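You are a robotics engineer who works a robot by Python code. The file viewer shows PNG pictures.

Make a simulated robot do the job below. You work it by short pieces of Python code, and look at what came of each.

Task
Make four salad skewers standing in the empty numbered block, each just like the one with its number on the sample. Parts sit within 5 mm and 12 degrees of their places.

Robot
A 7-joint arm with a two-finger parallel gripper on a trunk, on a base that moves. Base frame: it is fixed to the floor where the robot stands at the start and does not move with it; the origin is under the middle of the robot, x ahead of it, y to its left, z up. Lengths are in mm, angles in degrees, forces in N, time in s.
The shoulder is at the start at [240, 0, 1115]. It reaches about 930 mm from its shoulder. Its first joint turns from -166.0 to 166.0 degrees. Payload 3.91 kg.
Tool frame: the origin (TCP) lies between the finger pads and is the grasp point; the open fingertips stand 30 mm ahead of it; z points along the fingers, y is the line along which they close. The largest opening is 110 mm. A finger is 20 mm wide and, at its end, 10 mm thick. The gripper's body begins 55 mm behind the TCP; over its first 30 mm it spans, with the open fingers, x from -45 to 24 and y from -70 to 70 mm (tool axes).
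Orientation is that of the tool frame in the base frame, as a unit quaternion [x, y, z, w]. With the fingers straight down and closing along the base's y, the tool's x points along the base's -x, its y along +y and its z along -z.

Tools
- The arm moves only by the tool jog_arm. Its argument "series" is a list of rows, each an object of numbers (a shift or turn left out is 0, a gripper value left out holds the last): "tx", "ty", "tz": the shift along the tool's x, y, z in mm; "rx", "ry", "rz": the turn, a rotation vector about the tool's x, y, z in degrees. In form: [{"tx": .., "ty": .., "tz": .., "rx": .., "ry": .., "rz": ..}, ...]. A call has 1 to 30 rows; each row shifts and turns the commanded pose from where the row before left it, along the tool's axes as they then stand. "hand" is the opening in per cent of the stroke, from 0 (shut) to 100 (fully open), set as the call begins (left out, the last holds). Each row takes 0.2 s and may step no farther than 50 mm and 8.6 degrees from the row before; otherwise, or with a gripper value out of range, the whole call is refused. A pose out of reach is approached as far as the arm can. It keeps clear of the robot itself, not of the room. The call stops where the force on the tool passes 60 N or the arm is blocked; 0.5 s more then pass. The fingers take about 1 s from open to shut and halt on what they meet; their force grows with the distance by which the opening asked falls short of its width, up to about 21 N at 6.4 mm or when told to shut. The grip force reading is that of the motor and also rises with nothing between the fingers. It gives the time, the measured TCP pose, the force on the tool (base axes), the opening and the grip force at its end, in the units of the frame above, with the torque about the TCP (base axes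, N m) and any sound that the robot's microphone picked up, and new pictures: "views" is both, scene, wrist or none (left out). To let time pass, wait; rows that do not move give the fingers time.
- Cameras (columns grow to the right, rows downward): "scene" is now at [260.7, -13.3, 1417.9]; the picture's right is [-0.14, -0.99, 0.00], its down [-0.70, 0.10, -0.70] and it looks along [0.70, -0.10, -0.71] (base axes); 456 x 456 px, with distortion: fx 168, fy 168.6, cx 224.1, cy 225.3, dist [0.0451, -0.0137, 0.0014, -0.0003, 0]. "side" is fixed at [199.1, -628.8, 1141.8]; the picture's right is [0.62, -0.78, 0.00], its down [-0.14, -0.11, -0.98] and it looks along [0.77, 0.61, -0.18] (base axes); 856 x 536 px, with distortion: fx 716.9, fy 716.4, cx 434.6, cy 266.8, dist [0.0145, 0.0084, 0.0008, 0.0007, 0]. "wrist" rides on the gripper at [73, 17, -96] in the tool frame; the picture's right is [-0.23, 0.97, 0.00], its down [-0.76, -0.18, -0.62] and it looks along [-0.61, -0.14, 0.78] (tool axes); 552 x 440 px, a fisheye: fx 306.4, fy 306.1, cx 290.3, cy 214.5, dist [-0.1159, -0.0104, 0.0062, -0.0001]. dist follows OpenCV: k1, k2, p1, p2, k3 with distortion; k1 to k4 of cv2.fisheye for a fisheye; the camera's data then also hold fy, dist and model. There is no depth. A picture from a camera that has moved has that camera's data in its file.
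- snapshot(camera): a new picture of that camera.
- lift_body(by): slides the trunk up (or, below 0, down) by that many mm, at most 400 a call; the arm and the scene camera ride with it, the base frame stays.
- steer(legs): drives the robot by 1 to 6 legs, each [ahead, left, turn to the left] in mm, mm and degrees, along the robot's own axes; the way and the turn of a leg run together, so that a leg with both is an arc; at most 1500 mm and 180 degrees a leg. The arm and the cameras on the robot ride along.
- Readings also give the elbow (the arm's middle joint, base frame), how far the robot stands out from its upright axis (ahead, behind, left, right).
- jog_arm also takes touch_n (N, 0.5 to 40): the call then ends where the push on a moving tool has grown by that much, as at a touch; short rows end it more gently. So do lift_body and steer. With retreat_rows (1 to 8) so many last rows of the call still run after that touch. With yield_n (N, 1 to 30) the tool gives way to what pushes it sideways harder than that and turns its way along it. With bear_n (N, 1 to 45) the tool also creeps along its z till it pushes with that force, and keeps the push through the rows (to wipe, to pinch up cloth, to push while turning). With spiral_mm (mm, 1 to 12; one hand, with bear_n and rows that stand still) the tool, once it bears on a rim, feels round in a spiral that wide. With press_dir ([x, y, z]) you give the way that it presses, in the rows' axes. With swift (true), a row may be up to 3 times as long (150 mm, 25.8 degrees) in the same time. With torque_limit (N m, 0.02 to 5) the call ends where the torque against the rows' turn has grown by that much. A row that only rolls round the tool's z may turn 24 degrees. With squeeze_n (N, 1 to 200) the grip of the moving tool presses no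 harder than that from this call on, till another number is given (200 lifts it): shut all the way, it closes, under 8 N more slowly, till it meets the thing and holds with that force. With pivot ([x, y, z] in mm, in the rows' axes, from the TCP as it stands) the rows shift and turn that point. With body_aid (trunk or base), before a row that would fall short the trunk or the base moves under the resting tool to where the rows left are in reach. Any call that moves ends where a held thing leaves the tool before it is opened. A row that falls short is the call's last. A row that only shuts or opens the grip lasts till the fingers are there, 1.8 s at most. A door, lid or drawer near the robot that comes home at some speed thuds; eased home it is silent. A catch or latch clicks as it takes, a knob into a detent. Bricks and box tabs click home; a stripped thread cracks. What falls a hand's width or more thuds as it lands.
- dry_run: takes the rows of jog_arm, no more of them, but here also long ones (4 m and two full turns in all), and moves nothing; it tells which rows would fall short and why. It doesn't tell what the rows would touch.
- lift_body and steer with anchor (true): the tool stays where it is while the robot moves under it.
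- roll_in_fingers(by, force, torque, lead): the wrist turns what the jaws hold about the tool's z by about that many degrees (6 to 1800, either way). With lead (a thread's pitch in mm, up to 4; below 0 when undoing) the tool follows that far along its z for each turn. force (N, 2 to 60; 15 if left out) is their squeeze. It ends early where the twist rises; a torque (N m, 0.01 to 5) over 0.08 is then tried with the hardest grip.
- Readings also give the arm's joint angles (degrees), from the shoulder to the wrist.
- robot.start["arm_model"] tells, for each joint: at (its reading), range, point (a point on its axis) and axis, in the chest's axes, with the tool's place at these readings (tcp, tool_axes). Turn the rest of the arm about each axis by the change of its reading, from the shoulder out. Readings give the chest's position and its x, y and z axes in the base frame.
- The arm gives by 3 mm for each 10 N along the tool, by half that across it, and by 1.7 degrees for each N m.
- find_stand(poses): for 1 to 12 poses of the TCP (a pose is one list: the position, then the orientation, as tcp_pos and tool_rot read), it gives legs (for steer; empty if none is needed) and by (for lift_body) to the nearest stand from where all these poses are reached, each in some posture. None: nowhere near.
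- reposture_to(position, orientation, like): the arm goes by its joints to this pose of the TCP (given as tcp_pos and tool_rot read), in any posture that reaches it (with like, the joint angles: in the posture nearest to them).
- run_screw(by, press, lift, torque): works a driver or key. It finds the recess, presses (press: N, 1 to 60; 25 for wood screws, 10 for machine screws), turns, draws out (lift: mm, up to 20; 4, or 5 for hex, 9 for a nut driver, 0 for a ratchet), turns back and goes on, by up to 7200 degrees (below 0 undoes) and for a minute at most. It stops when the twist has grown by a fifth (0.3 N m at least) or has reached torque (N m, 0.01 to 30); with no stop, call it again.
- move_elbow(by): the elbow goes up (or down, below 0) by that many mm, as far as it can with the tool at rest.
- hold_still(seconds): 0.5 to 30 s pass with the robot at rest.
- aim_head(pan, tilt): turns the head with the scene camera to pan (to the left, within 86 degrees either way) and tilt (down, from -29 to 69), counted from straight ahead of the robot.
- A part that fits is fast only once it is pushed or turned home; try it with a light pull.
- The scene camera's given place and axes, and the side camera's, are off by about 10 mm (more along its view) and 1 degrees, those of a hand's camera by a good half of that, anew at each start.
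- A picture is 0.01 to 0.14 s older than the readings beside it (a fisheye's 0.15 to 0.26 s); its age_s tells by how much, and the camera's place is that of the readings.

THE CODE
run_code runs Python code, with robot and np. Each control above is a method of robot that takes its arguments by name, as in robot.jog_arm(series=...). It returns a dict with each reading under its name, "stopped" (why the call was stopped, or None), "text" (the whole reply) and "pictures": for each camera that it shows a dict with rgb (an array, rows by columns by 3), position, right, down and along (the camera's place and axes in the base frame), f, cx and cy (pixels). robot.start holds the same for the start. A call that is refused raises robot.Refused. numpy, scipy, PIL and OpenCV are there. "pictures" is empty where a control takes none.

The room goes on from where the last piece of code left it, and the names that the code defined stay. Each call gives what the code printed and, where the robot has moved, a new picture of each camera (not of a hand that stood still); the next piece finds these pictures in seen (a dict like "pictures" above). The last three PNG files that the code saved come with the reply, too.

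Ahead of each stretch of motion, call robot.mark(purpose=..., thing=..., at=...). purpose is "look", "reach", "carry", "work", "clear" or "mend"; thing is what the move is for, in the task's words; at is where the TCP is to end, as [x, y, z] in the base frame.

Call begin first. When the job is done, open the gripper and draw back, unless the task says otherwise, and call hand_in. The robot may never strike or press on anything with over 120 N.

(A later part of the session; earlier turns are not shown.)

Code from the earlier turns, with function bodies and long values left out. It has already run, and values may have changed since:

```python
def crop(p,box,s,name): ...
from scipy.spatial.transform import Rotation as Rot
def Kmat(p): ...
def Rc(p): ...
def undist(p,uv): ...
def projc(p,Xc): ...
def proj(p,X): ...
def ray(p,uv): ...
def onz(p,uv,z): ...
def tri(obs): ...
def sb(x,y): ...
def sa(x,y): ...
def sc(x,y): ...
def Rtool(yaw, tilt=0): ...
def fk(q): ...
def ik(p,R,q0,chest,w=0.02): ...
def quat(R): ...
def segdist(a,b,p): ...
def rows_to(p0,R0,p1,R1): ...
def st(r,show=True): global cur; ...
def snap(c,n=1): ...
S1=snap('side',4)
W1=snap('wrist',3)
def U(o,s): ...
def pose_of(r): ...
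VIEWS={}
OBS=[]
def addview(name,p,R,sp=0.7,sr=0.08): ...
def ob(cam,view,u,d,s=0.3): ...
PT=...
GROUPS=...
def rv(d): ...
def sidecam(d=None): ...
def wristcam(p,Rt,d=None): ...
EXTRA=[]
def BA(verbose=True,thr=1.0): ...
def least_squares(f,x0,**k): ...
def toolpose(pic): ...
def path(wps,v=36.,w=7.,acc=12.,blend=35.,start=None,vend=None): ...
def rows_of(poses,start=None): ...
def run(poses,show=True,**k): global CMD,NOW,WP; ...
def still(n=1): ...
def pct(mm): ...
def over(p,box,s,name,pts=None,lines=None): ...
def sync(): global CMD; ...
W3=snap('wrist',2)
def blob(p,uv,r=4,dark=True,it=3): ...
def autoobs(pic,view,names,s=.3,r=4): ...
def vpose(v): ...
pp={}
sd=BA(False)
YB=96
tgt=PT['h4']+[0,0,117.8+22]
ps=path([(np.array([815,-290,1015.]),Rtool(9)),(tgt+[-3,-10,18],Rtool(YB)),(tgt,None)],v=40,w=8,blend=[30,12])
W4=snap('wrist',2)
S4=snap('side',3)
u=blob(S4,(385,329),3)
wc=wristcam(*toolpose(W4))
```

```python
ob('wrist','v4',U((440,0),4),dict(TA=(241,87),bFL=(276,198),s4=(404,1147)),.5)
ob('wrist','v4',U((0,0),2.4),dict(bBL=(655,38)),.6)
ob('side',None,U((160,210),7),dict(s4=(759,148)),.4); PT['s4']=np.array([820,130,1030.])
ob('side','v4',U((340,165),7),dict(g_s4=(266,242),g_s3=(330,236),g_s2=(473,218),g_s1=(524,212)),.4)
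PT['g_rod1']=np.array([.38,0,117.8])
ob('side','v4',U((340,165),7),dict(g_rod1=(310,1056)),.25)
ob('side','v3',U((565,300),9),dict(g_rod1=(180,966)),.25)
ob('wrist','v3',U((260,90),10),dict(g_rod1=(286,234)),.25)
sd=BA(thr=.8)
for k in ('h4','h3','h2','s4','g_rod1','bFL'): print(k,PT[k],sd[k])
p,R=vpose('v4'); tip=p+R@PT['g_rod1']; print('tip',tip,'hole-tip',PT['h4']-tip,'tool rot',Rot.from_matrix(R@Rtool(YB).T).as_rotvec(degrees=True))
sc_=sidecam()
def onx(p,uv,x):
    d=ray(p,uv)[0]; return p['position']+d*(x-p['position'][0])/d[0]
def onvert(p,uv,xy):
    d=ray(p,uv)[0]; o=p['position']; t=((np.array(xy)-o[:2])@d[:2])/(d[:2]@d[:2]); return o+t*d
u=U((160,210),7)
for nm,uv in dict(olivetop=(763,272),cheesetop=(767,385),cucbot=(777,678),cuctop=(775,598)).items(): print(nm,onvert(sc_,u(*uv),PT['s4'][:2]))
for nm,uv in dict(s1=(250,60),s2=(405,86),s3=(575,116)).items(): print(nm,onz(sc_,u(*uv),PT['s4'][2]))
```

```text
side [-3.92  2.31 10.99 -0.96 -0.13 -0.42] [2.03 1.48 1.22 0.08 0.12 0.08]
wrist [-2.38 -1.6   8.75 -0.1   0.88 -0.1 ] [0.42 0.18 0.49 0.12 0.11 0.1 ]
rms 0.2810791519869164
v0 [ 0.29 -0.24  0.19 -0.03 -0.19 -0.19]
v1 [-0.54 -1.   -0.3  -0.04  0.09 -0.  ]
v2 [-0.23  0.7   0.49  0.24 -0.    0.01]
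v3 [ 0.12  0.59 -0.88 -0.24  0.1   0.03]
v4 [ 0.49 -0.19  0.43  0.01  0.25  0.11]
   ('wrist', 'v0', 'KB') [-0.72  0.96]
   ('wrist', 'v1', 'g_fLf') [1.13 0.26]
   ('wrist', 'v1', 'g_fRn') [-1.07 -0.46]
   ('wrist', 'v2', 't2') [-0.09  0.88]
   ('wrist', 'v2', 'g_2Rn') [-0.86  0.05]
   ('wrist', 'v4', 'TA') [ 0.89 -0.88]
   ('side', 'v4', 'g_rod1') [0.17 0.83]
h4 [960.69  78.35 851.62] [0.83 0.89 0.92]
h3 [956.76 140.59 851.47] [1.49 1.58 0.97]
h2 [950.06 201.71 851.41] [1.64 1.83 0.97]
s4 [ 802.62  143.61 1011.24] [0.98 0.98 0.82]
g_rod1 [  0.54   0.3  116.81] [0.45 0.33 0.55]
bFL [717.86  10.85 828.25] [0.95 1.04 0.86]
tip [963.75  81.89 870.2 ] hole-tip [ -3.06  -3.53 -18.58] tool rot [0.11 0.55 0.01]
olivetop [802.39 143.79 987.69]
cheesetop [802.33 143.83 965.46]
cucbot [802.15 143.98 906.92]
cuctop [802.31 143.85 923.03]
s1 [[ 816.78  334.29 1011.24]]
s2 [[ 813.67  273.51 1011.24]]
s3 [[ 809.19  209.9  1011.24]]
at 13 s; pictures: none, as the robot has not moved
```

```python
CMD=list(vpose('v4'))
Rb=Rtool(YB); tgt=PT['h4']+[0,0,3.5]-Rb@PT['g_rod1']
robot.mark(purpose='carry',thing='skewer',at=list(tgt))
r=run(path([(tgt,Rb)],v=6,acc=3)+[(tgt,Rb)])
W5=snap('wrist',3);S5=snap('side',4)
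def stretch(p,box,s,name,pts=None,lines=None):
    q=dict(p); a=p['rgb'].astype(float); sub=a[box[1]:box[3],box[0]:box[2]]; l,h=np.percentile(sub,[1,99.5])
    q['rgb']=np.clip((a-l)/(h-l)*255,0,255).astype(np.uint8); over(q,box,s,name,pts,lines)
stretch(W5,(268,95,308,150),18,'a.png');stretch(S5,(365,295,405,340),20,'b.png')
```

```text
t 14.1 tcp [961.5, 77.7, 971.6] [0.743, -0.669, 0.002, -0.002] F [-0.3, 0.3, -0.2] T [0.0, -0.01, 0.01] w 3.3 ff 21.5 q [-61.5, 99.0, 93.6, 105.4, 82.4, 83.9, 40.8] elb [676.9, 295.8, 1207.7] chest [373.9, 0.9, 1154.9] STOP None
   rows 6 now [961.02  78.77 971.77] now-cmd [ 0.08 -0.15 -0.16] [-0.06 -0.29 -0.04]
    ["joints allow a turn about the tool's z of: [130.0, -220.0]"]
at 14 s; pictures: scene, wrist, side, a.png, b.png
```

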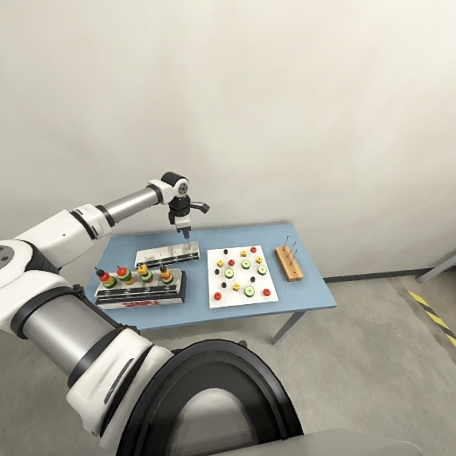

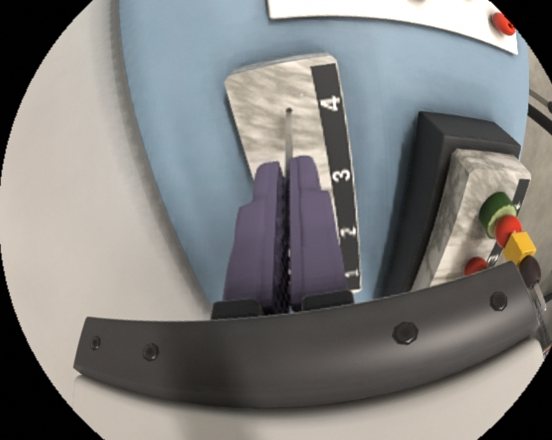

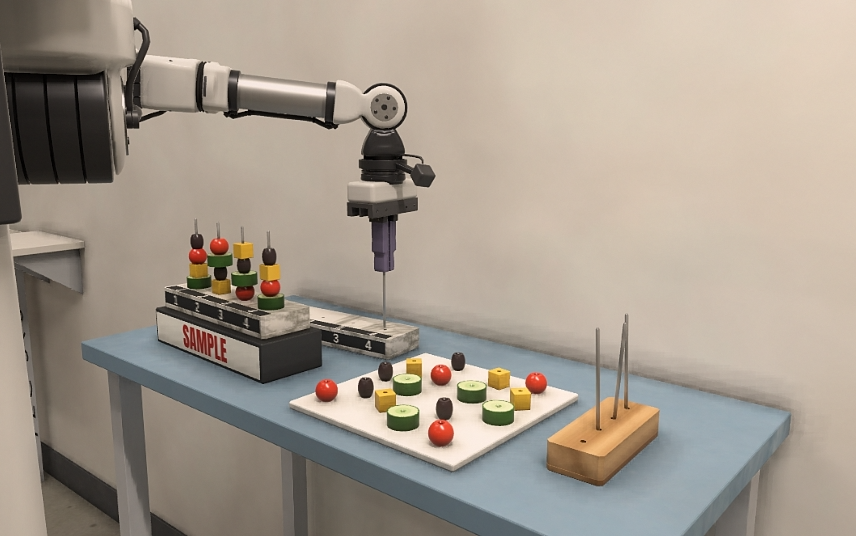

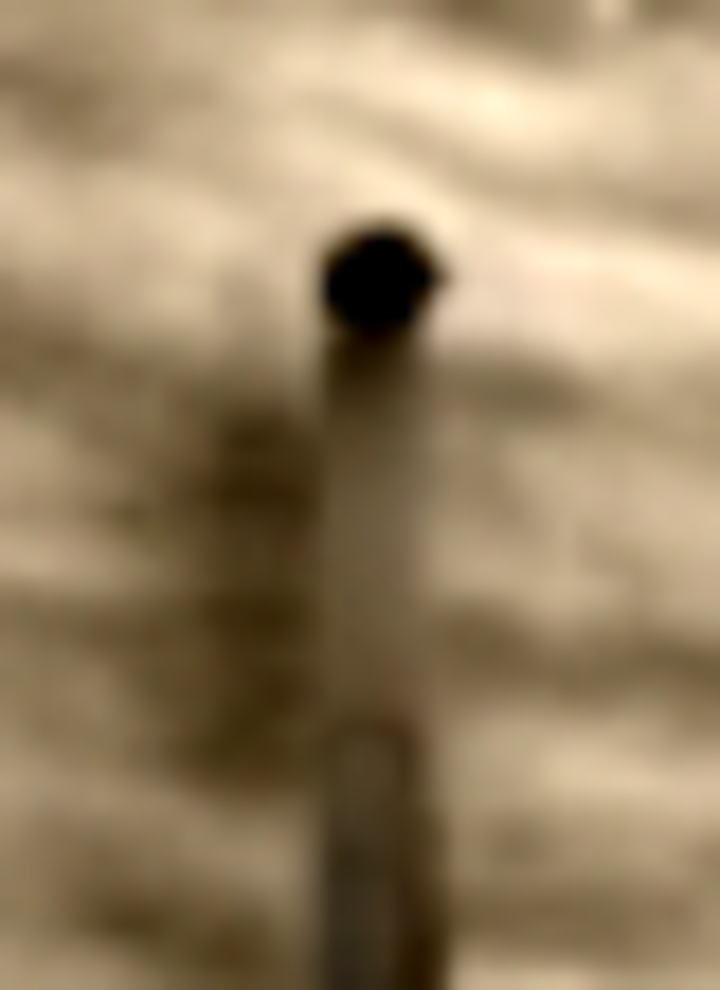

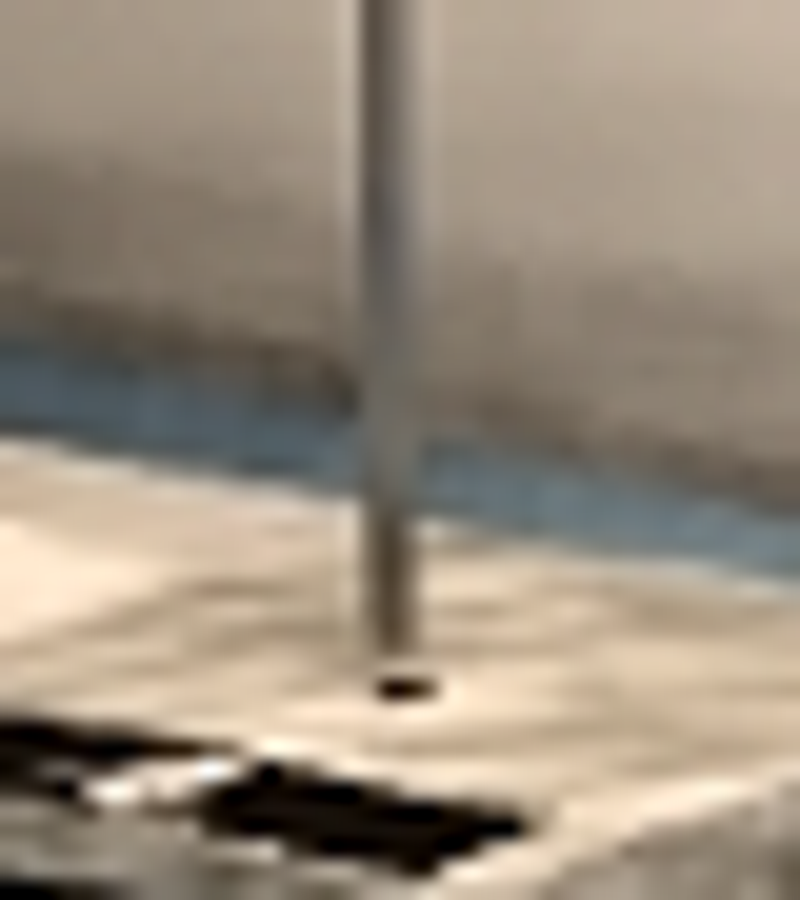

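```python
p0=CMD[0]+[-0.1,-0.9,0]
robot.mark(purpose='carry',thing='skewer',at=list(p0+[0,0,-28.5]))
ps=[(p0+[0,0,-dz],Rb) for dz in (0.7,1.5,2.5,3.5,4.5,5.5,7,9,11.5,14,16.5,19,21.5,24,26,27.5,29,30.5,32)]
r=run(ps,touch_n=6)
W6=snap('wrist',2);S6=snap('side',2)
stretch(W6,(258,95,318,170),12,'a.png');stretch(S6,(355,245,415,345),10,'b.png')
```

```text
t 18.5 tcp [961.8, 74.7, 945.1] [0.743, -0.669, 0.002, -0.002] F [-0.3, 0.8, 0.8] T [0.03, 0.03, 0.02] w 3.3 ff 20.9 q [-61.1, 97.1, 96.2, 105.6, 84.9, 81.9, 40.3] elb [678.3, 298.3, 1195.7] chest [373.8, 0.8, 1154.8] STOP stopped in row 19: the force on the tool changed by as much as was asked; the commanded pose now lies on the row's line, as far along as the tool got
   rows 19 now [961.56  76.59 944.99] now-cmd [ 0.72 -1.42  5.07] [-0.04 -0.28 -0.08]
    ["joints allow a turn about the tool's z of: [130.0, -220.0]", "stopped in row 19: the force on the tool changed by as much as was asked; the commanded pose now lies on the row's line, as far along as the tool got"]
at 18 s; pictures: scene, wrist, side, a.png, b.png
```

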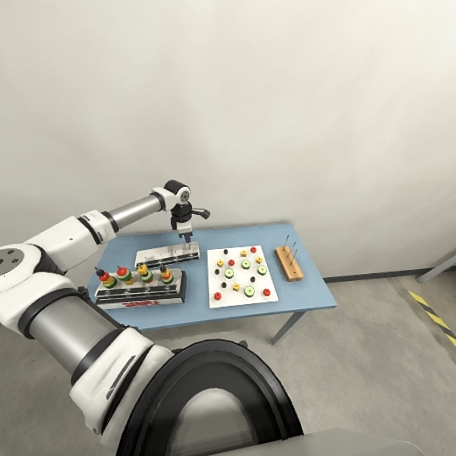

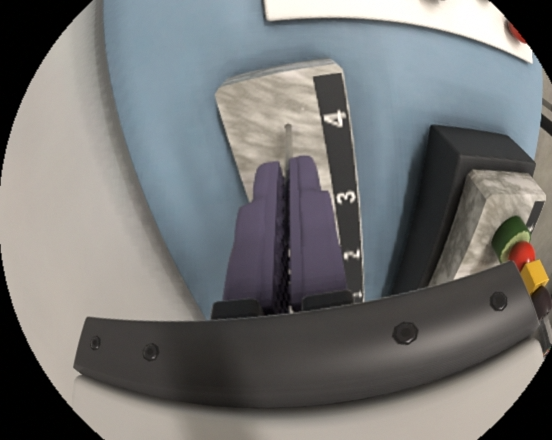

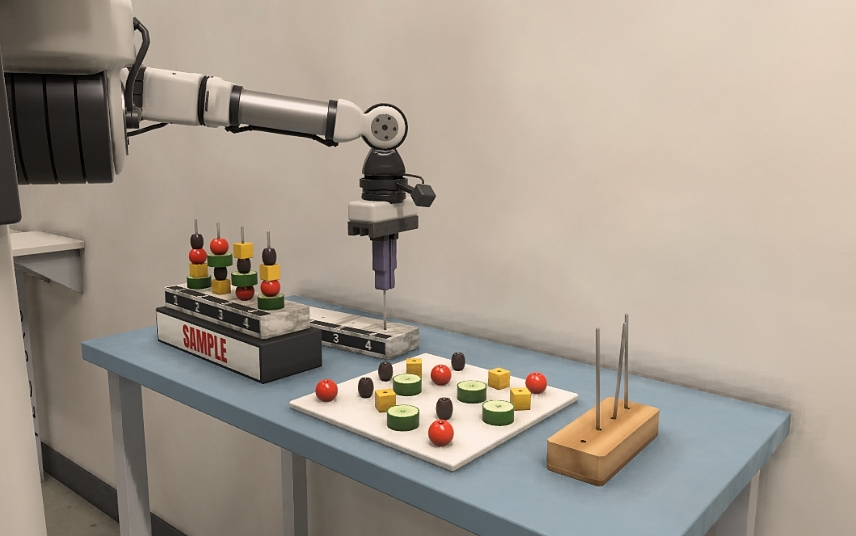

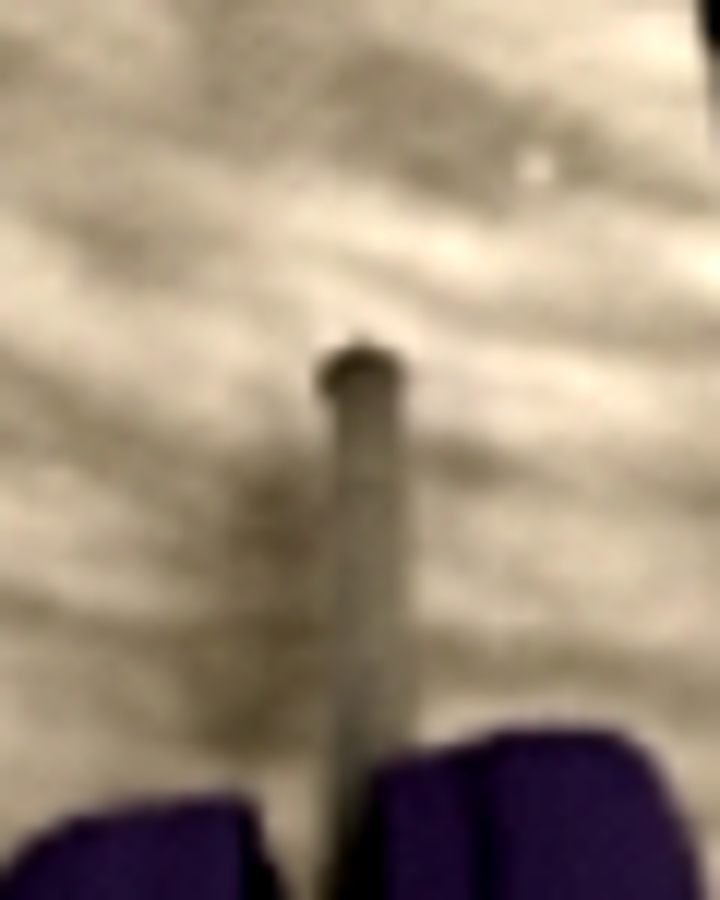

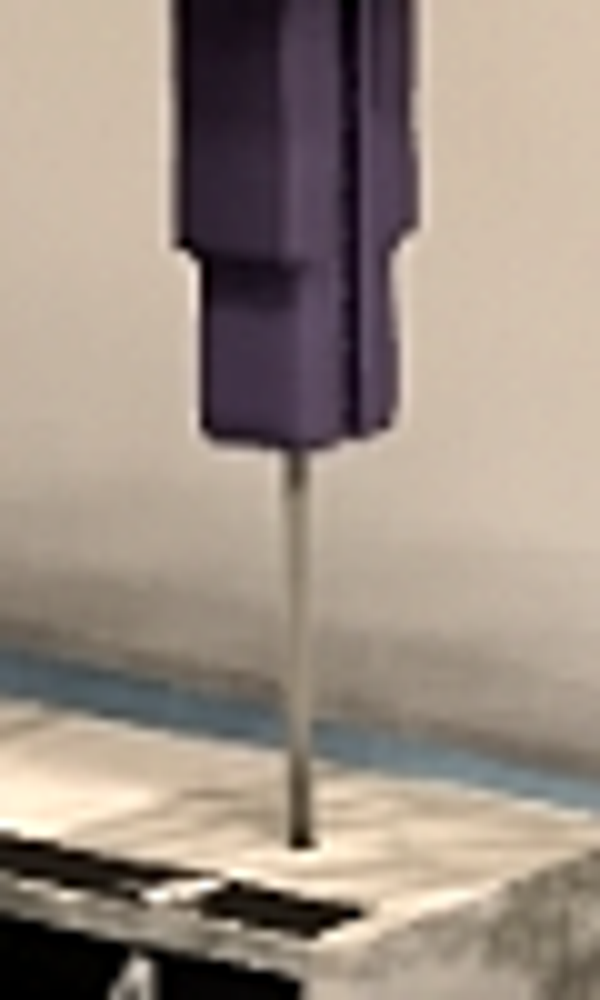

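```python
p0=CMD[0].copy(); CMD[1]=Rb
robot.mark(purpose='work',thing='skewer',at=list(p0+[0,0,-1]))
r=run([(p0+[0,0,-dz],Rb) for dz in (1,2,3,4,4,4)])
print(r['text'])
W7=snap('wrist',2);S7=snap('side',2)
stretch(W7,(258,95,318,170),12,'a.png');stretch(S7,(355,245,415,345),10,'b.png')
```

```text
t 19.7 tcp [961.7, 74.6, 945.0] [0.743, -0.669, 0.003, -0.003] F [0.2, 0.0, 9.7] T [0.03, 0.03, 0.02] w 3.3 ff 21.1 q [-61.1, 97.1, 96.3, 105.6, 85.0, 81.8, 40.3] elb [678.3, 298.3, 1195.7] chest [375.6, 0.5, 1155.4] STOP None
   rows 6 now [961.51  76.47 944.87] now-cmd [-0.05 -0.13  3.87] [ 0.   -0.37 -0.08]
    ['mean force: [-0.02, 0.02, 9.22]', "joints allow a turn about the tool's z of: [130.0, -220.0]"]
time: 19.7
tcp_pos: [961.7, 74.6, 945.0]
tool_rot: [0.743, -0.669, 0.003, -0.003]
contact_force: [0.2, 0.0, 9.7]
mean force: [-0.02, 0.02, 9.22]
ft_torque: [0.03, 0.03, 0.02]
width: 3.3
finger_force: 21.1
joint angles: [-61.1, 97.1, 96.3, 105.6, 85.0, 81.8, 40.3]
elbow: [678.3, 298.3, 1195.7]
joints allow a turn about the tool's z of: [130.0, -220.0]
trunk travel left (down, up): [-670.0, 12.0]
robot x, y, heading: [233.2, -0.1, 0.2]
stands out: [784.0, 340.0, 369.0, 340.0]
chest position: [375.6, 0.5, 1155.4]
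chest axes: [[1.0, 0.0015, 0.0007], [-0.0015, 1.0, 0.0001], [-0.0007, -0.0001, 1.0]]
head pan, tilt: [-8.3, 45.3]
at 20 s; pictures: scene, wrist, side, a.png, b.png
```

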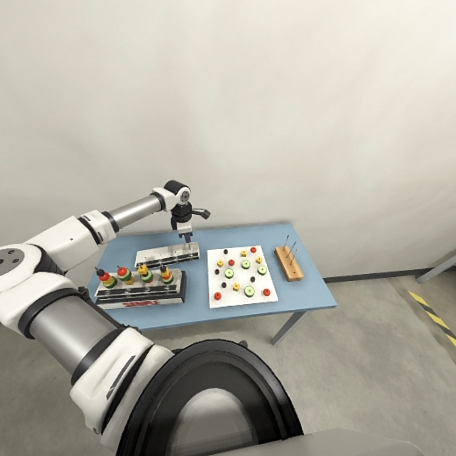

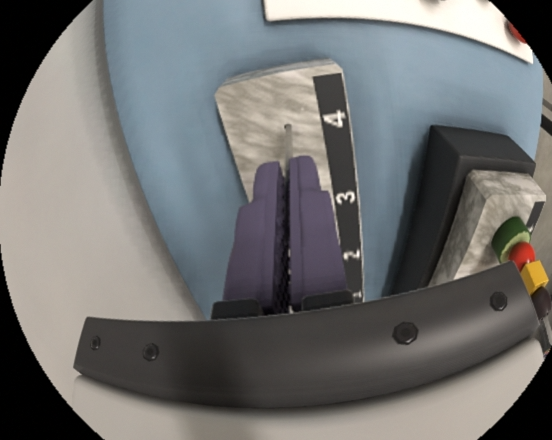

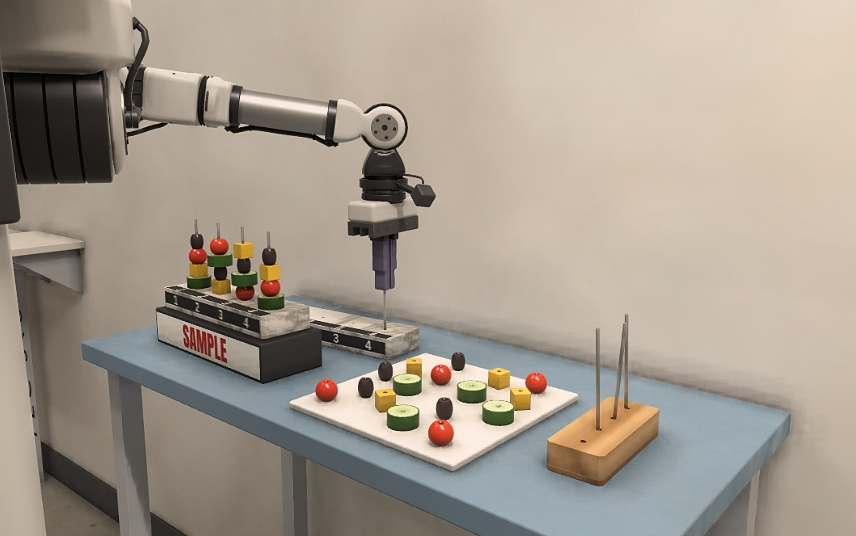

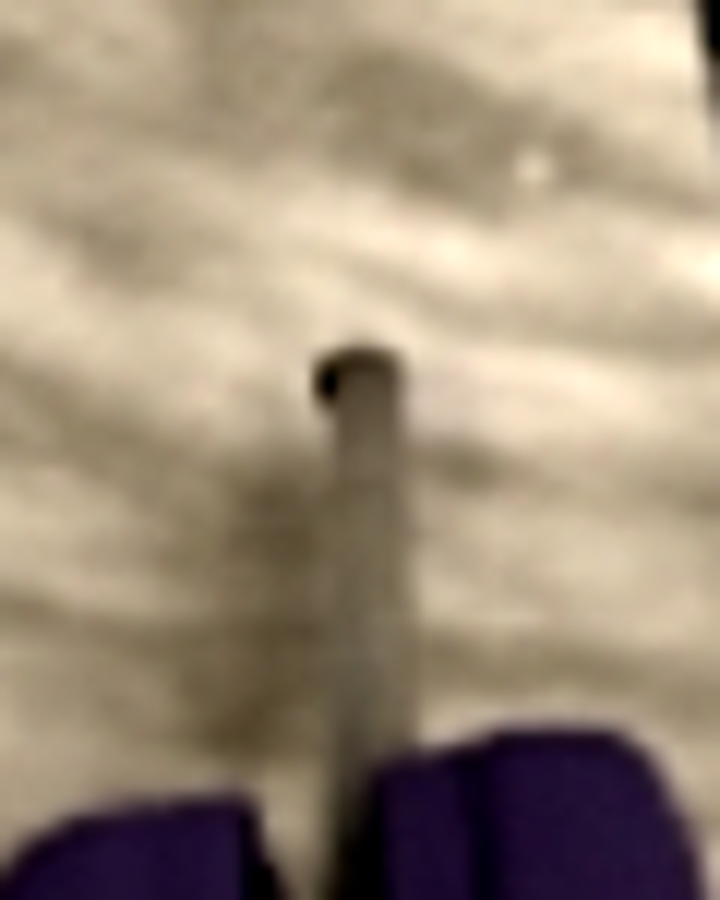

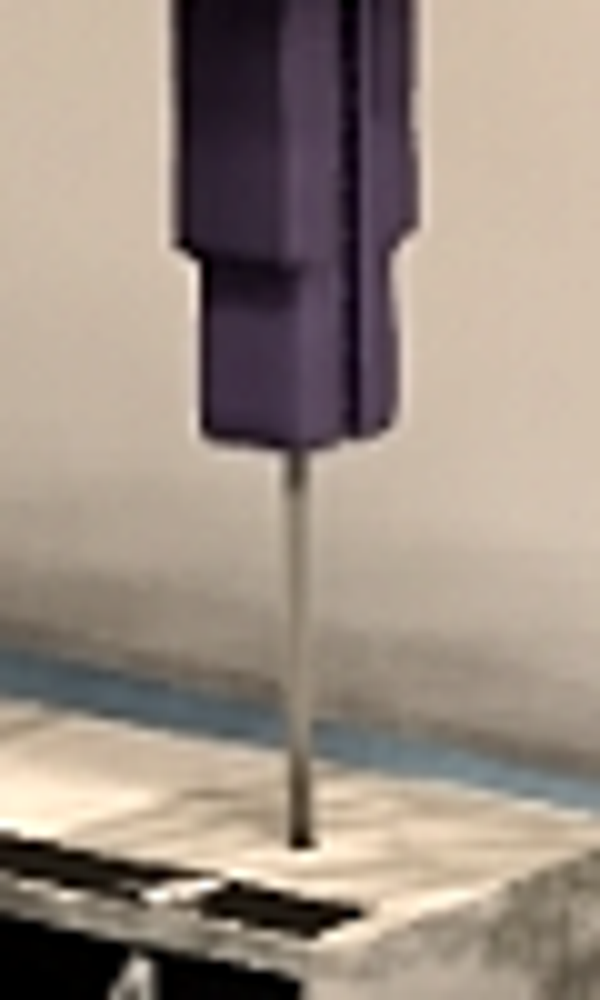

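```python
p0=CMD[0].copy()
top=np.array([p0[0],p0[1],1000.])
robot.mark(purpose='clear',thing='skewer',at=list(top))
ps=[(p0+[0,0,3],Rb)]*3
ps+=path([(top,Rb)],v=24,acc=9,start=ps[-1])
r=run(ps,hand=pct(48))
W8=snap('wrist',3);S8=snap('side',3)
stretch(W8,(220,40,380,240),6,'a.png');stretch(S8,(355,235,415,345),10,'b.png')
```

```text
t 21.7 tcp [960.3, 77.0, 999.1] [0.743, -0.669, 0.003, -0.003] F [-0.3, -0.1, 0.3] T [-0.01, 0.0, 0.03] w 48.1 ff 0.1 q [-61.8, 101.1, 91.3, 105.4, 79.9, 85.6, 41.0] elb [673.8, 292.6, 1224.6] chest [374.9, -0.4, 1154.9] STOP None
   rows 8 now [ 960.63   78.   1000.63] now-cmd [-0.93  1.4   0.63] [ 0.2  -0.41 -0.05]
    ["joints allow a turn about the tool's z of: [130.0, -220.0]"]
at 22 s; pictures: scene, wrist, side, a.png, b.png
```

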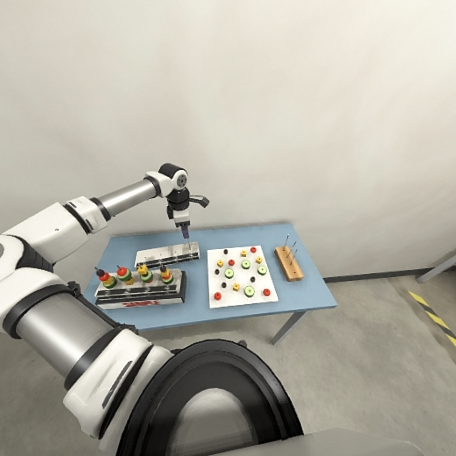

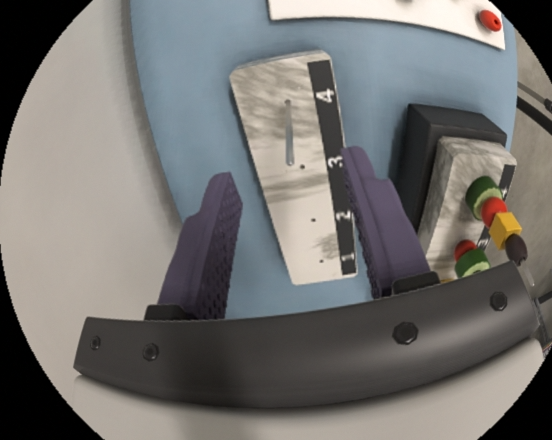

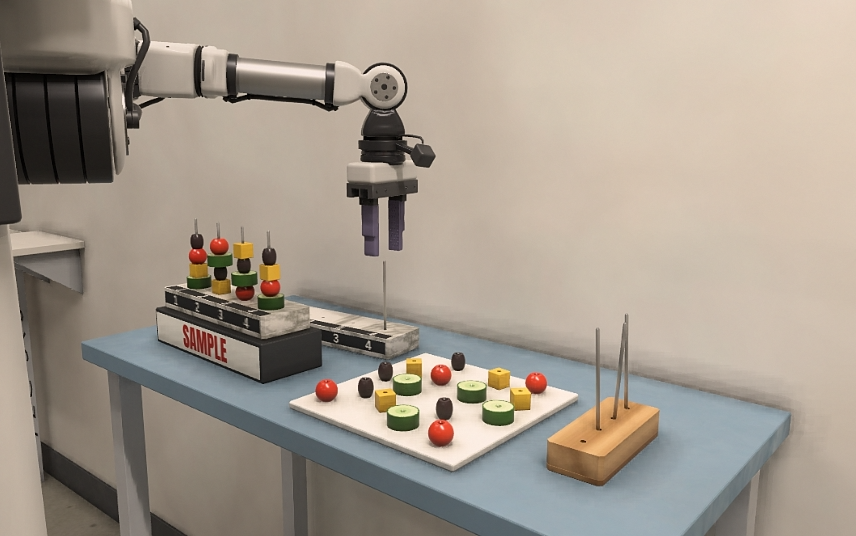

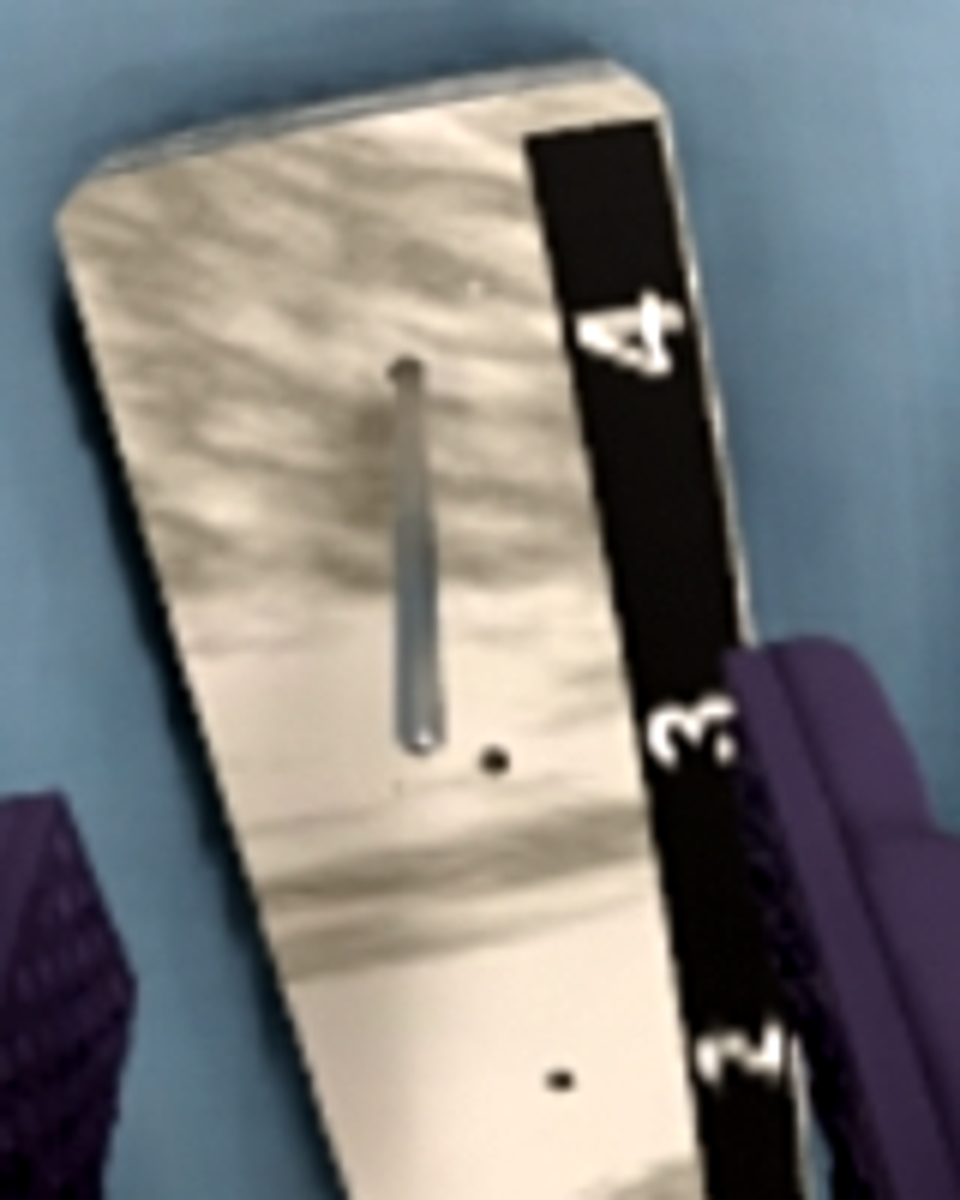

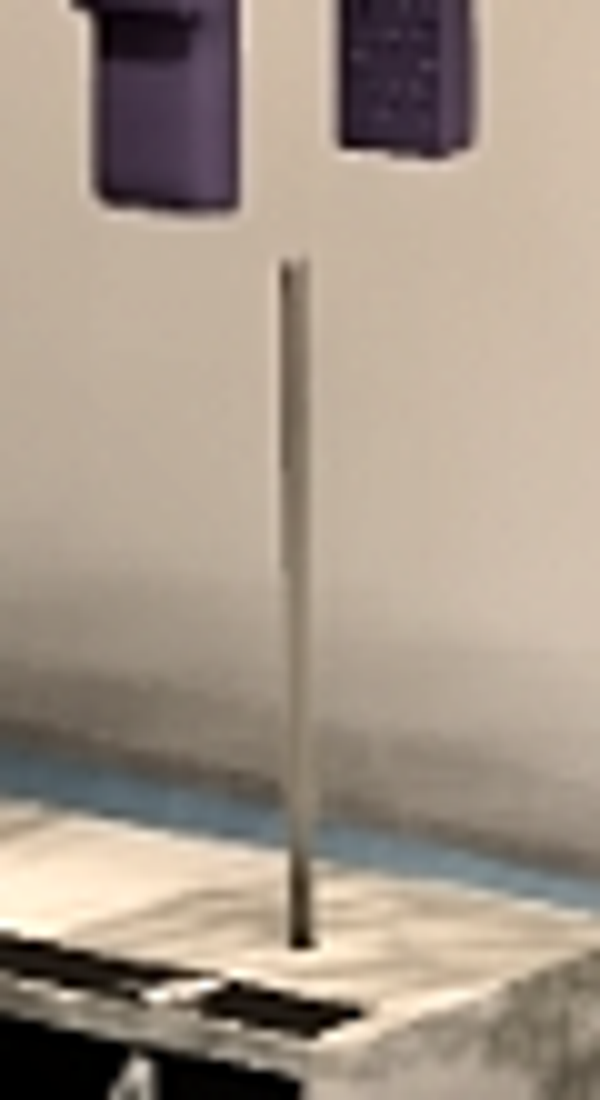

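```python
addview('v8',*toolpose(W8),.8,.25)
u=U((220,40),6)
for k,uv in dict(h3=u(493,761),h2=u(560,1079),h1=(321,261)).items():
    b=blob(W8,uv,3); print(k,b); OBS.append(('wrist','v8',k,b,.15))
PT['h1']=PT['h2']+(PT['h2']-PT['h3']); PT['p4']=PT['h4']+[0,0,106]
ob('wrist','v8',u,dict(h4=(406,372)),.3)
ob('wrist','v8',u,dict(p4=(421,735)),.4)
ob('side',None,U((355,235),10),dict(p4=(294,262)),.3)
ob('wrist','v8',u,dict(e1=(523,136),e2=(655,120)),.3)
def rowcon(D):
    h=[D['h%d'%i] for i in (1,2,3,4)]
    return np.r_[(h[0]-2*h[1]+h[2])[:2],(h[1]-2*h[2]+h[3])[:2]]/.1
EXTRA.append(rowcon)
GROUPS[-1]+=['e1','e2']
wc=wristcam(*toolpose(W8))
for k in ('e1','e2'): PT[k]=onz(wc,[o[3] for o in OBS if o[2]==k][0],851.5)[0]
b=blob(W8,(494,21),3); print(b,proj(wc,PT['TA'])); OBS.append(('wrist','v8','TA',b,.5))
sd=BA(thr=.8)
for k in ('h4','h3','h2','h1','p4','e1','e2'): print(k,PT[k],sd[k])
d=PT['h1']-PT['h4']; print('row yaw',np.degrees(np.arctan2(d[1],d[0])),np.linalg.norm(d)/3)
over(W8,(440,160,552,300),8,'a.png')
over(W3,(395,40,552,215),7,'b.png')
```

```text
h3 [302.06 166.49]
h2 [313.03 219.69]
h1 [321.04 260.82]
[495.7   21.61] [[494.37  21.16]]
side [-3.57  2.57 10.59 -0.91 -0.12 -0.38] [1.96 1.4  1.19 0.08 0.11 0.08]
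wrist [-2.47 -1.62  8.84 -0.08  0.89 -0.09] [0.41 0.18 0.47 0.11 0.1  0.09]
rms 0.27940861237866144
v0 [ 0.34 -0.23  0.25 -0.02 -0.24 -0.19]
v1 [-0.51 -1.17 -0.15 -0.01  0.06  0.  ]
v2 [-0.27  0.72  0.66  0.28 -0.01  0.  ]
v3 [ 0.1   0.62 -0.71 -0.2   0.09  0.03]
v4 [ 1.04 -0.16  0.9  -0.04  0.24  0.07]
v8 [-0.43  0.02 -1.17 -0.06 -0.08  0.05]
   ('wrist', 'v0', 'KB') [-0.72  0.97]
   ('wrist', 'v1', 'g_fLf') [1.08 0.28]
   ('wrist', 'v1', 'g_fRn') [-1.06 -0.47]
   ('wrist', 'v2', 't2') [-0.1   0.89]
   ('wrist', 'v2', 'g_2Rn') [-0.86  0.04]
   ('wrist', 'v4', 'TA') [ 1.2  -0.92]
   ('side', 'v4', 'g_rod1') [0.31 0.87]
h4 [961.25  78.18 852.37] [0.7  0.69 0.88]
h3 [955.86 140.07 852.39] [0.78 0.85 0.89]
h2 [950.48 201.97 852.24] [0.9  1.09 0.91]
h1 [945.12 263.86 852.29] [1.04 1.37 0.92]
p4 [959.58  77.06 956.89] [0.67 0.78 0.84]
e1 [942.84  45.54 852.32] [0.69 0.7  0.93]
e2 [925.66  44.38 852.32] [0.69 0.7  0.93]
row yaw 94.9656515736754 62.128702899049266
at 22 s; pictures: a.png, b.png
```

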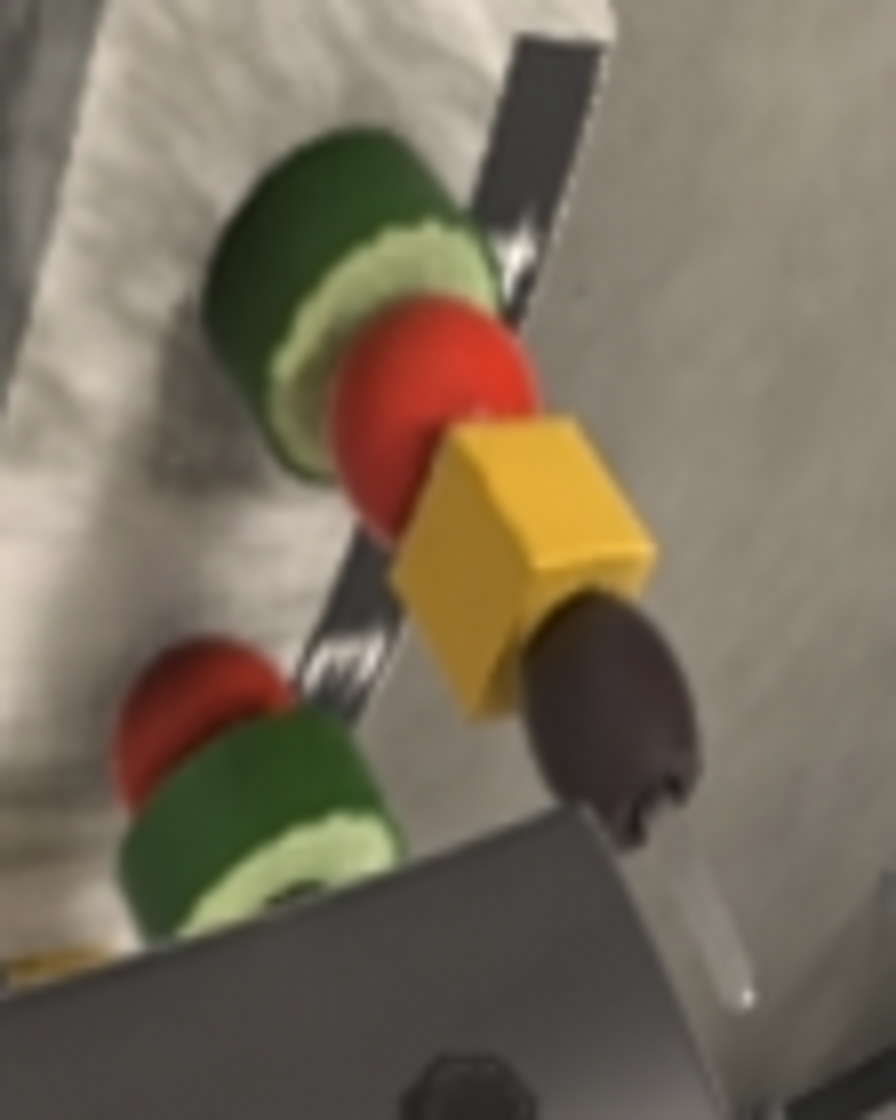

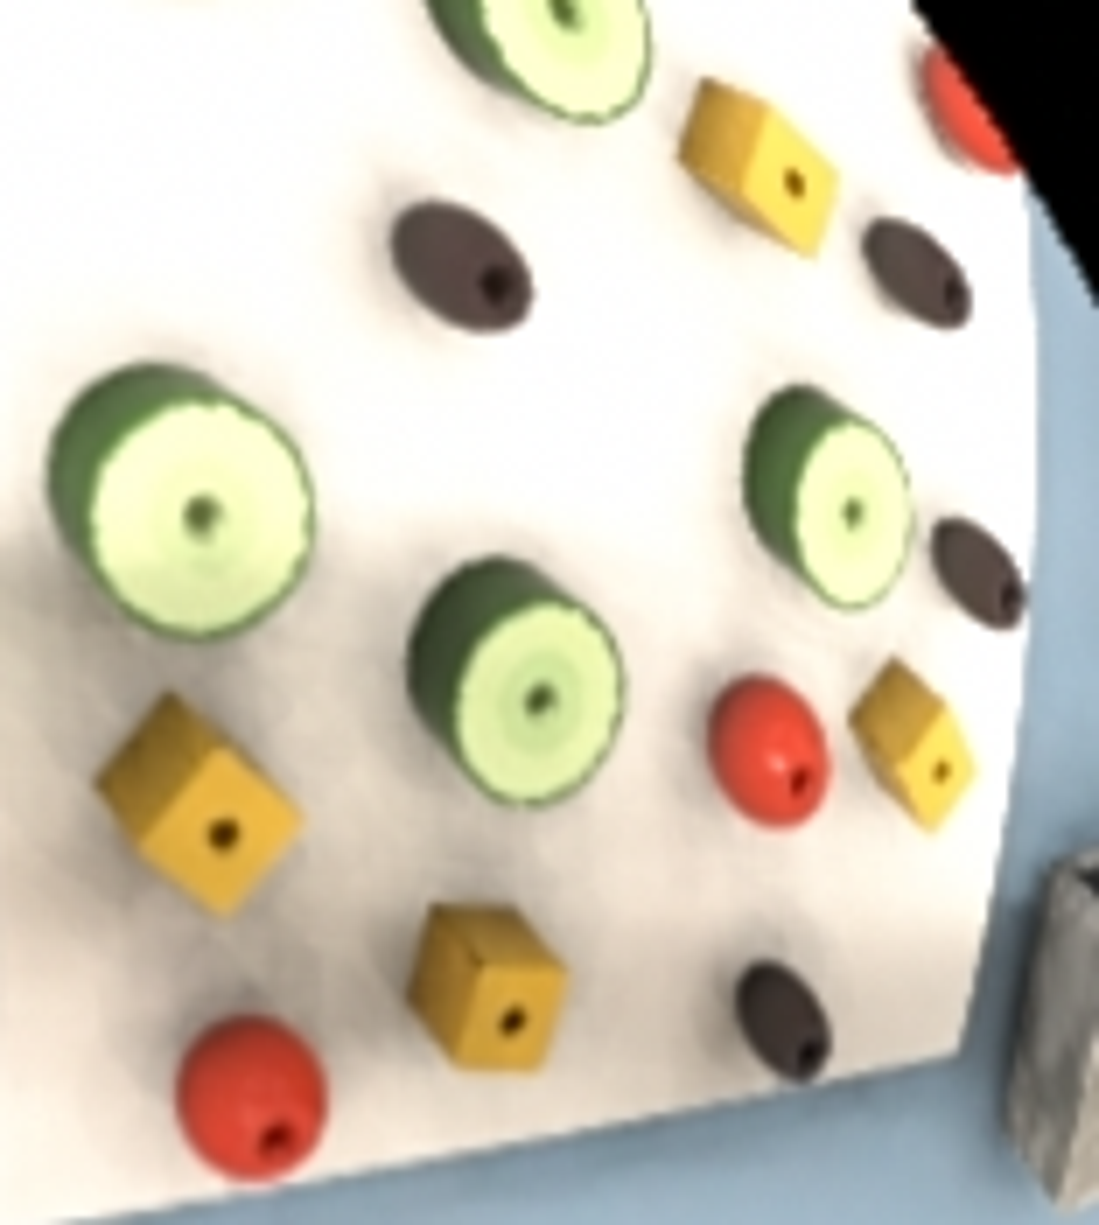

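```python
def sqyaw(X,c):
    d=X[:,:2]-c[:2]; a=np.angle(np.sum(np.exp(4j*(np.arctan2(d[:,1],d[:,0])-np.pi/4))))/4
    return np.degrees(a),np.linalg.norm(d,axis=1)*2**.5
wc=wristcam(*vpose('v3')); u=U((395,40),7); CY={}
for k,cs in dict(CD=[(216,742),(304,818),(226,917),(138,838)],CC=[(482,960),(569,966),(541,1071),(456,1067)],CA=[(769,104),(839,180),(811,258),(741,195)],CB=[(937,708),(976,770),(936,832),(900,773)]).items():
    X=onz(wc,[u(*c) for c in cs],PT[k][2]); CY[k],s=sqyaw(X,X.mean(0)); print(k,CY[k],s,X.mean(0)-PT[k])
wc=wristcam(*vpose('v8')); u=U((440,160),8)
X=onz(wc,[u(*c) for c in [(536,568),(658,549),(473,722)]],965.5); print(X, np.degrees(np.arctan2(*(X[0]-X[1])[1::-1])),np.degrees(np.arctan2(*(X[2]-X[0])[1::-1])))
X=onz(wc,[u(*c) for c in [(452,425),(573,417),(392,575)]],945.5); print(X, np.degrees(np.arctan2(*(X[0]-X[1])[1::-1])),np.degrees(np.arctan2(*(X[2]-X[0])[1::-1])))
# sample cubes in the side picture: columns of left, middle, right vertical edges
sc_=sidecam(); u=U((160,210),7)
for nm,(l,m,r_,v) in dict(s1=(206,254,335,425),s2=(364,416,496,540),s3=(515,576,653,287),s4=(698,762,843,437)).items():
    dl,dm,dr=[np.degrees(np.arctan2(*ray(sc_,u(x,v))[0][1::-1])) for x in (l,m,r_)]
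    a=np.degrees(np.arctan2(dm-dr,dl-dm)); print(nm,'view az',dm,'cube yaw',dm-a)
X=onz(sc_,[u(*c) for c in [(35,567),(697,772)]],901.5); print(X,np.degrees(np.arctan2(*(X[0]-X[1])[1::-1])))
for k in PT:
    if k[0] in 'TOKC': print(k,PT[k])
```

```text
CD -43.71654257810261 [19.86 19.42 20.7  19.19] [-0.54 -0.22  0.  ]
CC -10.23879661825888 [20.52 19.36 20.58 19.14] [-0.62 -0.06  0.  ]
CA -30.81760787046004 [19.54 19.48 18.25 19.78] [ 0.12 -0.49  0.  ]
CB -40.5211117587283 [18.91 19.61 18.53 18.5 ] [-0.1  -0.78  0.  ]
[[808.67 135.18 965.5 ]
 [788.16 136.06 965.5 ]
 [808.5  154.95 965.5 ]] -2.4412082578385945 90.50491574429468
[[808.49 134.58 945.5 ]
 [788.45 135.77 945.5 ]
 [809.75 153.57 945.5 ]] -3.406712419587088 86.20850823519461
s1 view az 57.2683059005692 cube yaw -2.2887825830166406
s2 view az 55.62904401037295 cube yaw -1.552141077083931
s3 view az 53.78033968703526 cube yaw 1.9626801331600063
s4 view az 51.823520153037904 cube yaw -0.05274947099454863
[[776.87 365.14 901.5 ]
 [762.56 117.9  901.5 ]] 86.68847721211594
TA [749.9  -21.82 853.89]
OA [786.69 -50.54 853.31]
OB [844.94 -29.18 853.33]
CB [881.45 -46.32 850.7 ]
KB [832.43 -76.7  846.77]
CA [773.78 -93.99 850.73]
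KA [ 752.26 -139.88  846.71]
TC [878.81 -93.36 853.96]
OC [935.08 -77.89 853.33]
KC [ 863.73 -152.22  846.73]
CC [ 918.89 -154.63  850.7 ]
TD [ 930.4  -201.62  853.95]
CD [ 877.03 -211.89  850.77]
KD [ 830.25 -212.47  846.79]
OD [ 794.93 -163.92  853.29]
TB [ 740.89 -201.68  853.9 ]
at 22 s; pictures: none, as the robot has not moved
```

```python
HT=dict(T=23.3,O=22.6,C=20.,K=16.); RAD=dict(T=13.1,O=9.4,C=14.1,K=17.5); WID=dict(T=26.2,O=18.8,C=20.,K=35.)
ONBOARD=[k for k in PT if k[0] in 'TOKC']
YB=95.0; Rb=Rtool(YB)
STACK={4:[]}; RACK=[2,3,4]
def boxpts(x,y,z,step=5):
    g=[np.linspace(a,b,max(2,int(abs(b-a)/step)+1)) for a,b in (x,y,z)]
    P_=np.array(np.meshgrid(*g)).reshape(3,-1).T
    m=np.zeros(len(P_),bool)
    for i,(a,b) in enumerate((x,y,z)): m|=np.isclose(P_[:,i],a)|np.isclose(P_[:,i],b)
    return P_[m]
_body=np.vstack([boxpts((-45,24),(-70,70),(-100,-55),6),boxpts((-48,48),(-48,48),(-150,-100),12),boxpts((-45,45),(-45,45),(-250,-150),15),boxpts((60,110),(-5,45),(-135,-88),8)])
def handpts(w):
    return np.vstack([boxpts((-10,10),(s*w/2,s*(w/2+10)),(5,30),3.4) for s in (1,-1)]+[boxpts((-11,11),(s*w/2,s*(w/2+17)),(-55,5),5) for s in (1,-1)]+[_body])
SAM=[(802.6,143.6),(806.2,205.5),(809.8,267.4),(813.4,329.3)]
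def obstacles(skip=()):
    cyl=[(k,PT[k][:2],RAD[k[0]],PT[k][2]) for k in ONBOARD]
    for i,s in enumerate(SAM): cyl+=[('sam%d'%(4-i),np.array(s),18,990),('samrod%d'%(4-i),np.array(s),4,1013)]
    for i in RACK: cyl.append(('t%d'%i,(PT['t%d'%i][:2]+PT['r%d'%i][:2])/2,6,957))
    for i,stk in STACK.items():
        cyl.append(('rod%d'%i,PT['h%d'%i][:2],4,958)); z=852.3
        for k in stk: z+=HT[k[0]]; cyl.append(('on%d'%i,PT['h%d'%i][:2],RAD[k[0]],z))
    box=[('ped',(808,236),-3.3,(52,146),878),('samblk',(808,236),-3.3,(40,135),908),('blk',(953,171),5,(42,137),852.4),('rack',(853,-331),1.5,(75,31),851),('board',(841,-116),-1.3,(126,126),830.7),('wall',(1200,0),0,(85,2000),3000)]
    return [c for c in cyl if c[0] not in skip],[b for b in box if b[0] not in skip]
def clear(X,skip=()):
    cyl,box=obstacles(skip); best=(1e9,None)
    for k,c,r_,zt in cyl:
        a=np.linalg.norm(X[:,:2]-c,axis=1)-r_; b=X[:,2]-zt
        d=np.where((a>0)&(b>0),np.hypot(a,b),np.maximum(a,b)).min(); best=min(best,(round(d,1),k))
    for k,c,y,h,zt in box:
        Y=(X[:,:2]-c)@rv([0,0,y])[:2,:2]; q=np.c_[np.abs(Y)-h,X[:,2]-zt]
        d=(np.linalg.norm(np.maximum(q,0),axis=1)+np.minimum(q.max(1),0)).min(); best=min(best,(round(d,1),k))
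    return best
def pathclear(ps,w,skip=(),held=None):
    H=handpts(w)
    if held is not None: H=np.vstack([H,held])
    allp=[tuple(CMD)]+list(ps); out=[]
    for (a,A),(b,B) in zip(allp[:-1],allp[1:]):
        n=max(1,int(np.linalg.norm(b-a)/10))
        out.append(min(clear(H@(A if t<.5 else B).T+a+(b-a)*t,skip) for t in np.linspace(0,1,n+1)[1:]))
    return out
def grasp(k,yaw,tilt,gap=3.):
    """TCP pose with the finger's lowest corner gap mm over the board; also the part centre's place along tool z"""
    R=Rtool(yaw,tilt); c=PT[k]-[0,0,HT[k[0]]/2]; t=np.radians(tilt)
    zc=30-(HT[k[0]]/2-gap-10*np.sin(t))/np.cos(t)
    return c-R[:,2]*zc,R,zc
for k in ONBOARD:
    s=''
    for tilt in (0,22):
        s+=' | '
        for yw in (35,50,65,80,95,110,125):
            p,R,zc=grasp(k,yw,tilt); d=clear(handpts(WID[k[0]]+11)@R.T+p,(k,'board'))
            s+='%5.0f%s'%(d[0],d[1][:2])
    print(k,s)
```

```text
TA  |     5OA    6OA    5OA    6OA   13OA   20OA   25OA |     3OA    8OA    8OA    7OA   12OA   19OA   22sa
OA  |     5TA    5TA    5TA    5TA    9TA   12CA    7CA |     7TA    8TA    4TA    3TA    3TA    9TA    6CA
OB  |     0CB   -0CB    1CB   -0CB    0CB    5CB    8KB |    -2CB   -0CB    1CB   -0CB   -1CB    4CB    7KB
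CB  |     4OB    4OB    5OB    4OB    4OB    9OB   14TC |     4OB    4OB    5OB    3OB    1OB    3OB    8OB
KB  |     6TC    2TC    3TC    3TC    3TC    8CB    9CB |     1TC    0TC    3TC    2TC    3TC    7CB    5OB
CA  |    16OA   22KA   19KB   16KB   16KB   10KA    6KA |     8OA   14OA   13KB   12KB   14KB    9OA    3OA
KA  |     6OD    5OD    5OD    5OD    9OD   12CA    5CA |     3OD    5OD    6OD    5OD   10OD    6CA    1CA
TC  |     4KB    2KB    3KB    2KB    2KB    6KB   13KB |     3CB    1KB    3KB    2KB    0KB    4KB    8CB
OC  |    17CB   17CB   17TC   13TC   13TC   14TC   12TC |    21CB   22CB   18CB   14CB   14CB   15TC   10TC
KC  |    10CD   12CC    7CC    8CC    8CC    7CC   12CC |    12CC    6CC    5CC    8CC    8CC    7CC    9TC
CC  |     5TD    7TD   10KC   12KC   12KC   10KC   12KC |     8TD    9TD   10KC   12KC   12KC    9KC   10KC
TD  |     4CC    7CC   12CD    8CD    6t4    9CD    9CD |     3CC    4CC    8CC   10CD   11CD    8CD    6CD
CD  |    11KD    5KD    2KD    3KD    1t2   -3t3   -2t4 |    11KD    5KD    2KD    3KD    4KD    1KD    1KD
KD  |    12OD    7CD   -0CD   -1CD   -1t2   -4t2    3CD |     8CD    1CD   -3CD   -1CD   -0CD   -2CD    3CD
OD  |     5KA    6KA    6KA    5KA    6KA   11KA   17KA |     4KA    6KA    6KA    4KA    4KA    8KA   13KA
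TB  |    21KA   27KA   33KA   28OD   22OD   20OD   20KA |    15KA   22KA   28KA   21OD   17OD   19OD   14KA
at 22 s; pictures: none, as the robot has not moved
```

```python
CMD=list(vpose('v8'))
cur_part='KC'; TILT=22
gp,gR,zc=grasp('KC',95,TILT); print(gp,zc)
pre=gp+[0,0,28]
ps=path([(np.array([945,30,1000.]),Rtool(95,3)),(pre+[3,8,25],gR),(pre,None)],v=40,blend=[25,14])
print(len(ps),pathclear(ps,46),robot.dry_run(series=rows_of(ps))['text'])
q=np.array(cur['joint angles'])
for p,R in ps[::3]+[(gp,gR)]:
    q,e,pp=ik(p,R,q,np.array(cur['chest position'])); print(q.round(),pp[3].round(),pp[5].round(),round(e,1))
```

```text
[ 862.79 -141.53  865.29] 28.64758854496365
10 [(np.float64(19.0), 'rod4'), (np.float64(17.2), 'rod4'), (np.float64(25.1), 'rod4'), (np.float64(52.9), 'rod4'), (np.float64(73.0), 'rod4'), (np.float64(62.1), 'TC'), (np.float64(47.4), 'TC'), (np.float64(38.1), 'CC'), (np.float64(22.2), 'CC'), (np.float64(16.6), 'CC')] every row is in reach
[-62. 101.  91. 106.  80.  85.  40.] [ 672.  295. 1223.] [ 956.   71. 1205.] 0.0
[-60.  97.  91. 114.  79.  80.  31.] [ 686.  290. 1201.] [ 923.   17. 1183.] 0.0
[-56.  89.  94. 124.  87.  69.  18.] [ 705.  279. 1147.] [ 872.  -41. 1125.] 0.0
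[-54.  85.  99. 125.  94.  64.  14.] [ 716.  267. 1116.] [ 856.  -65. 1083.] 0.0
[-53.  83. 103. 124.  98.  62.  14.] [ 715.  265. 1102.] [ 856.  -65. 1055.] 0.0
at 22 s; pictures: scene, wrist, side
```

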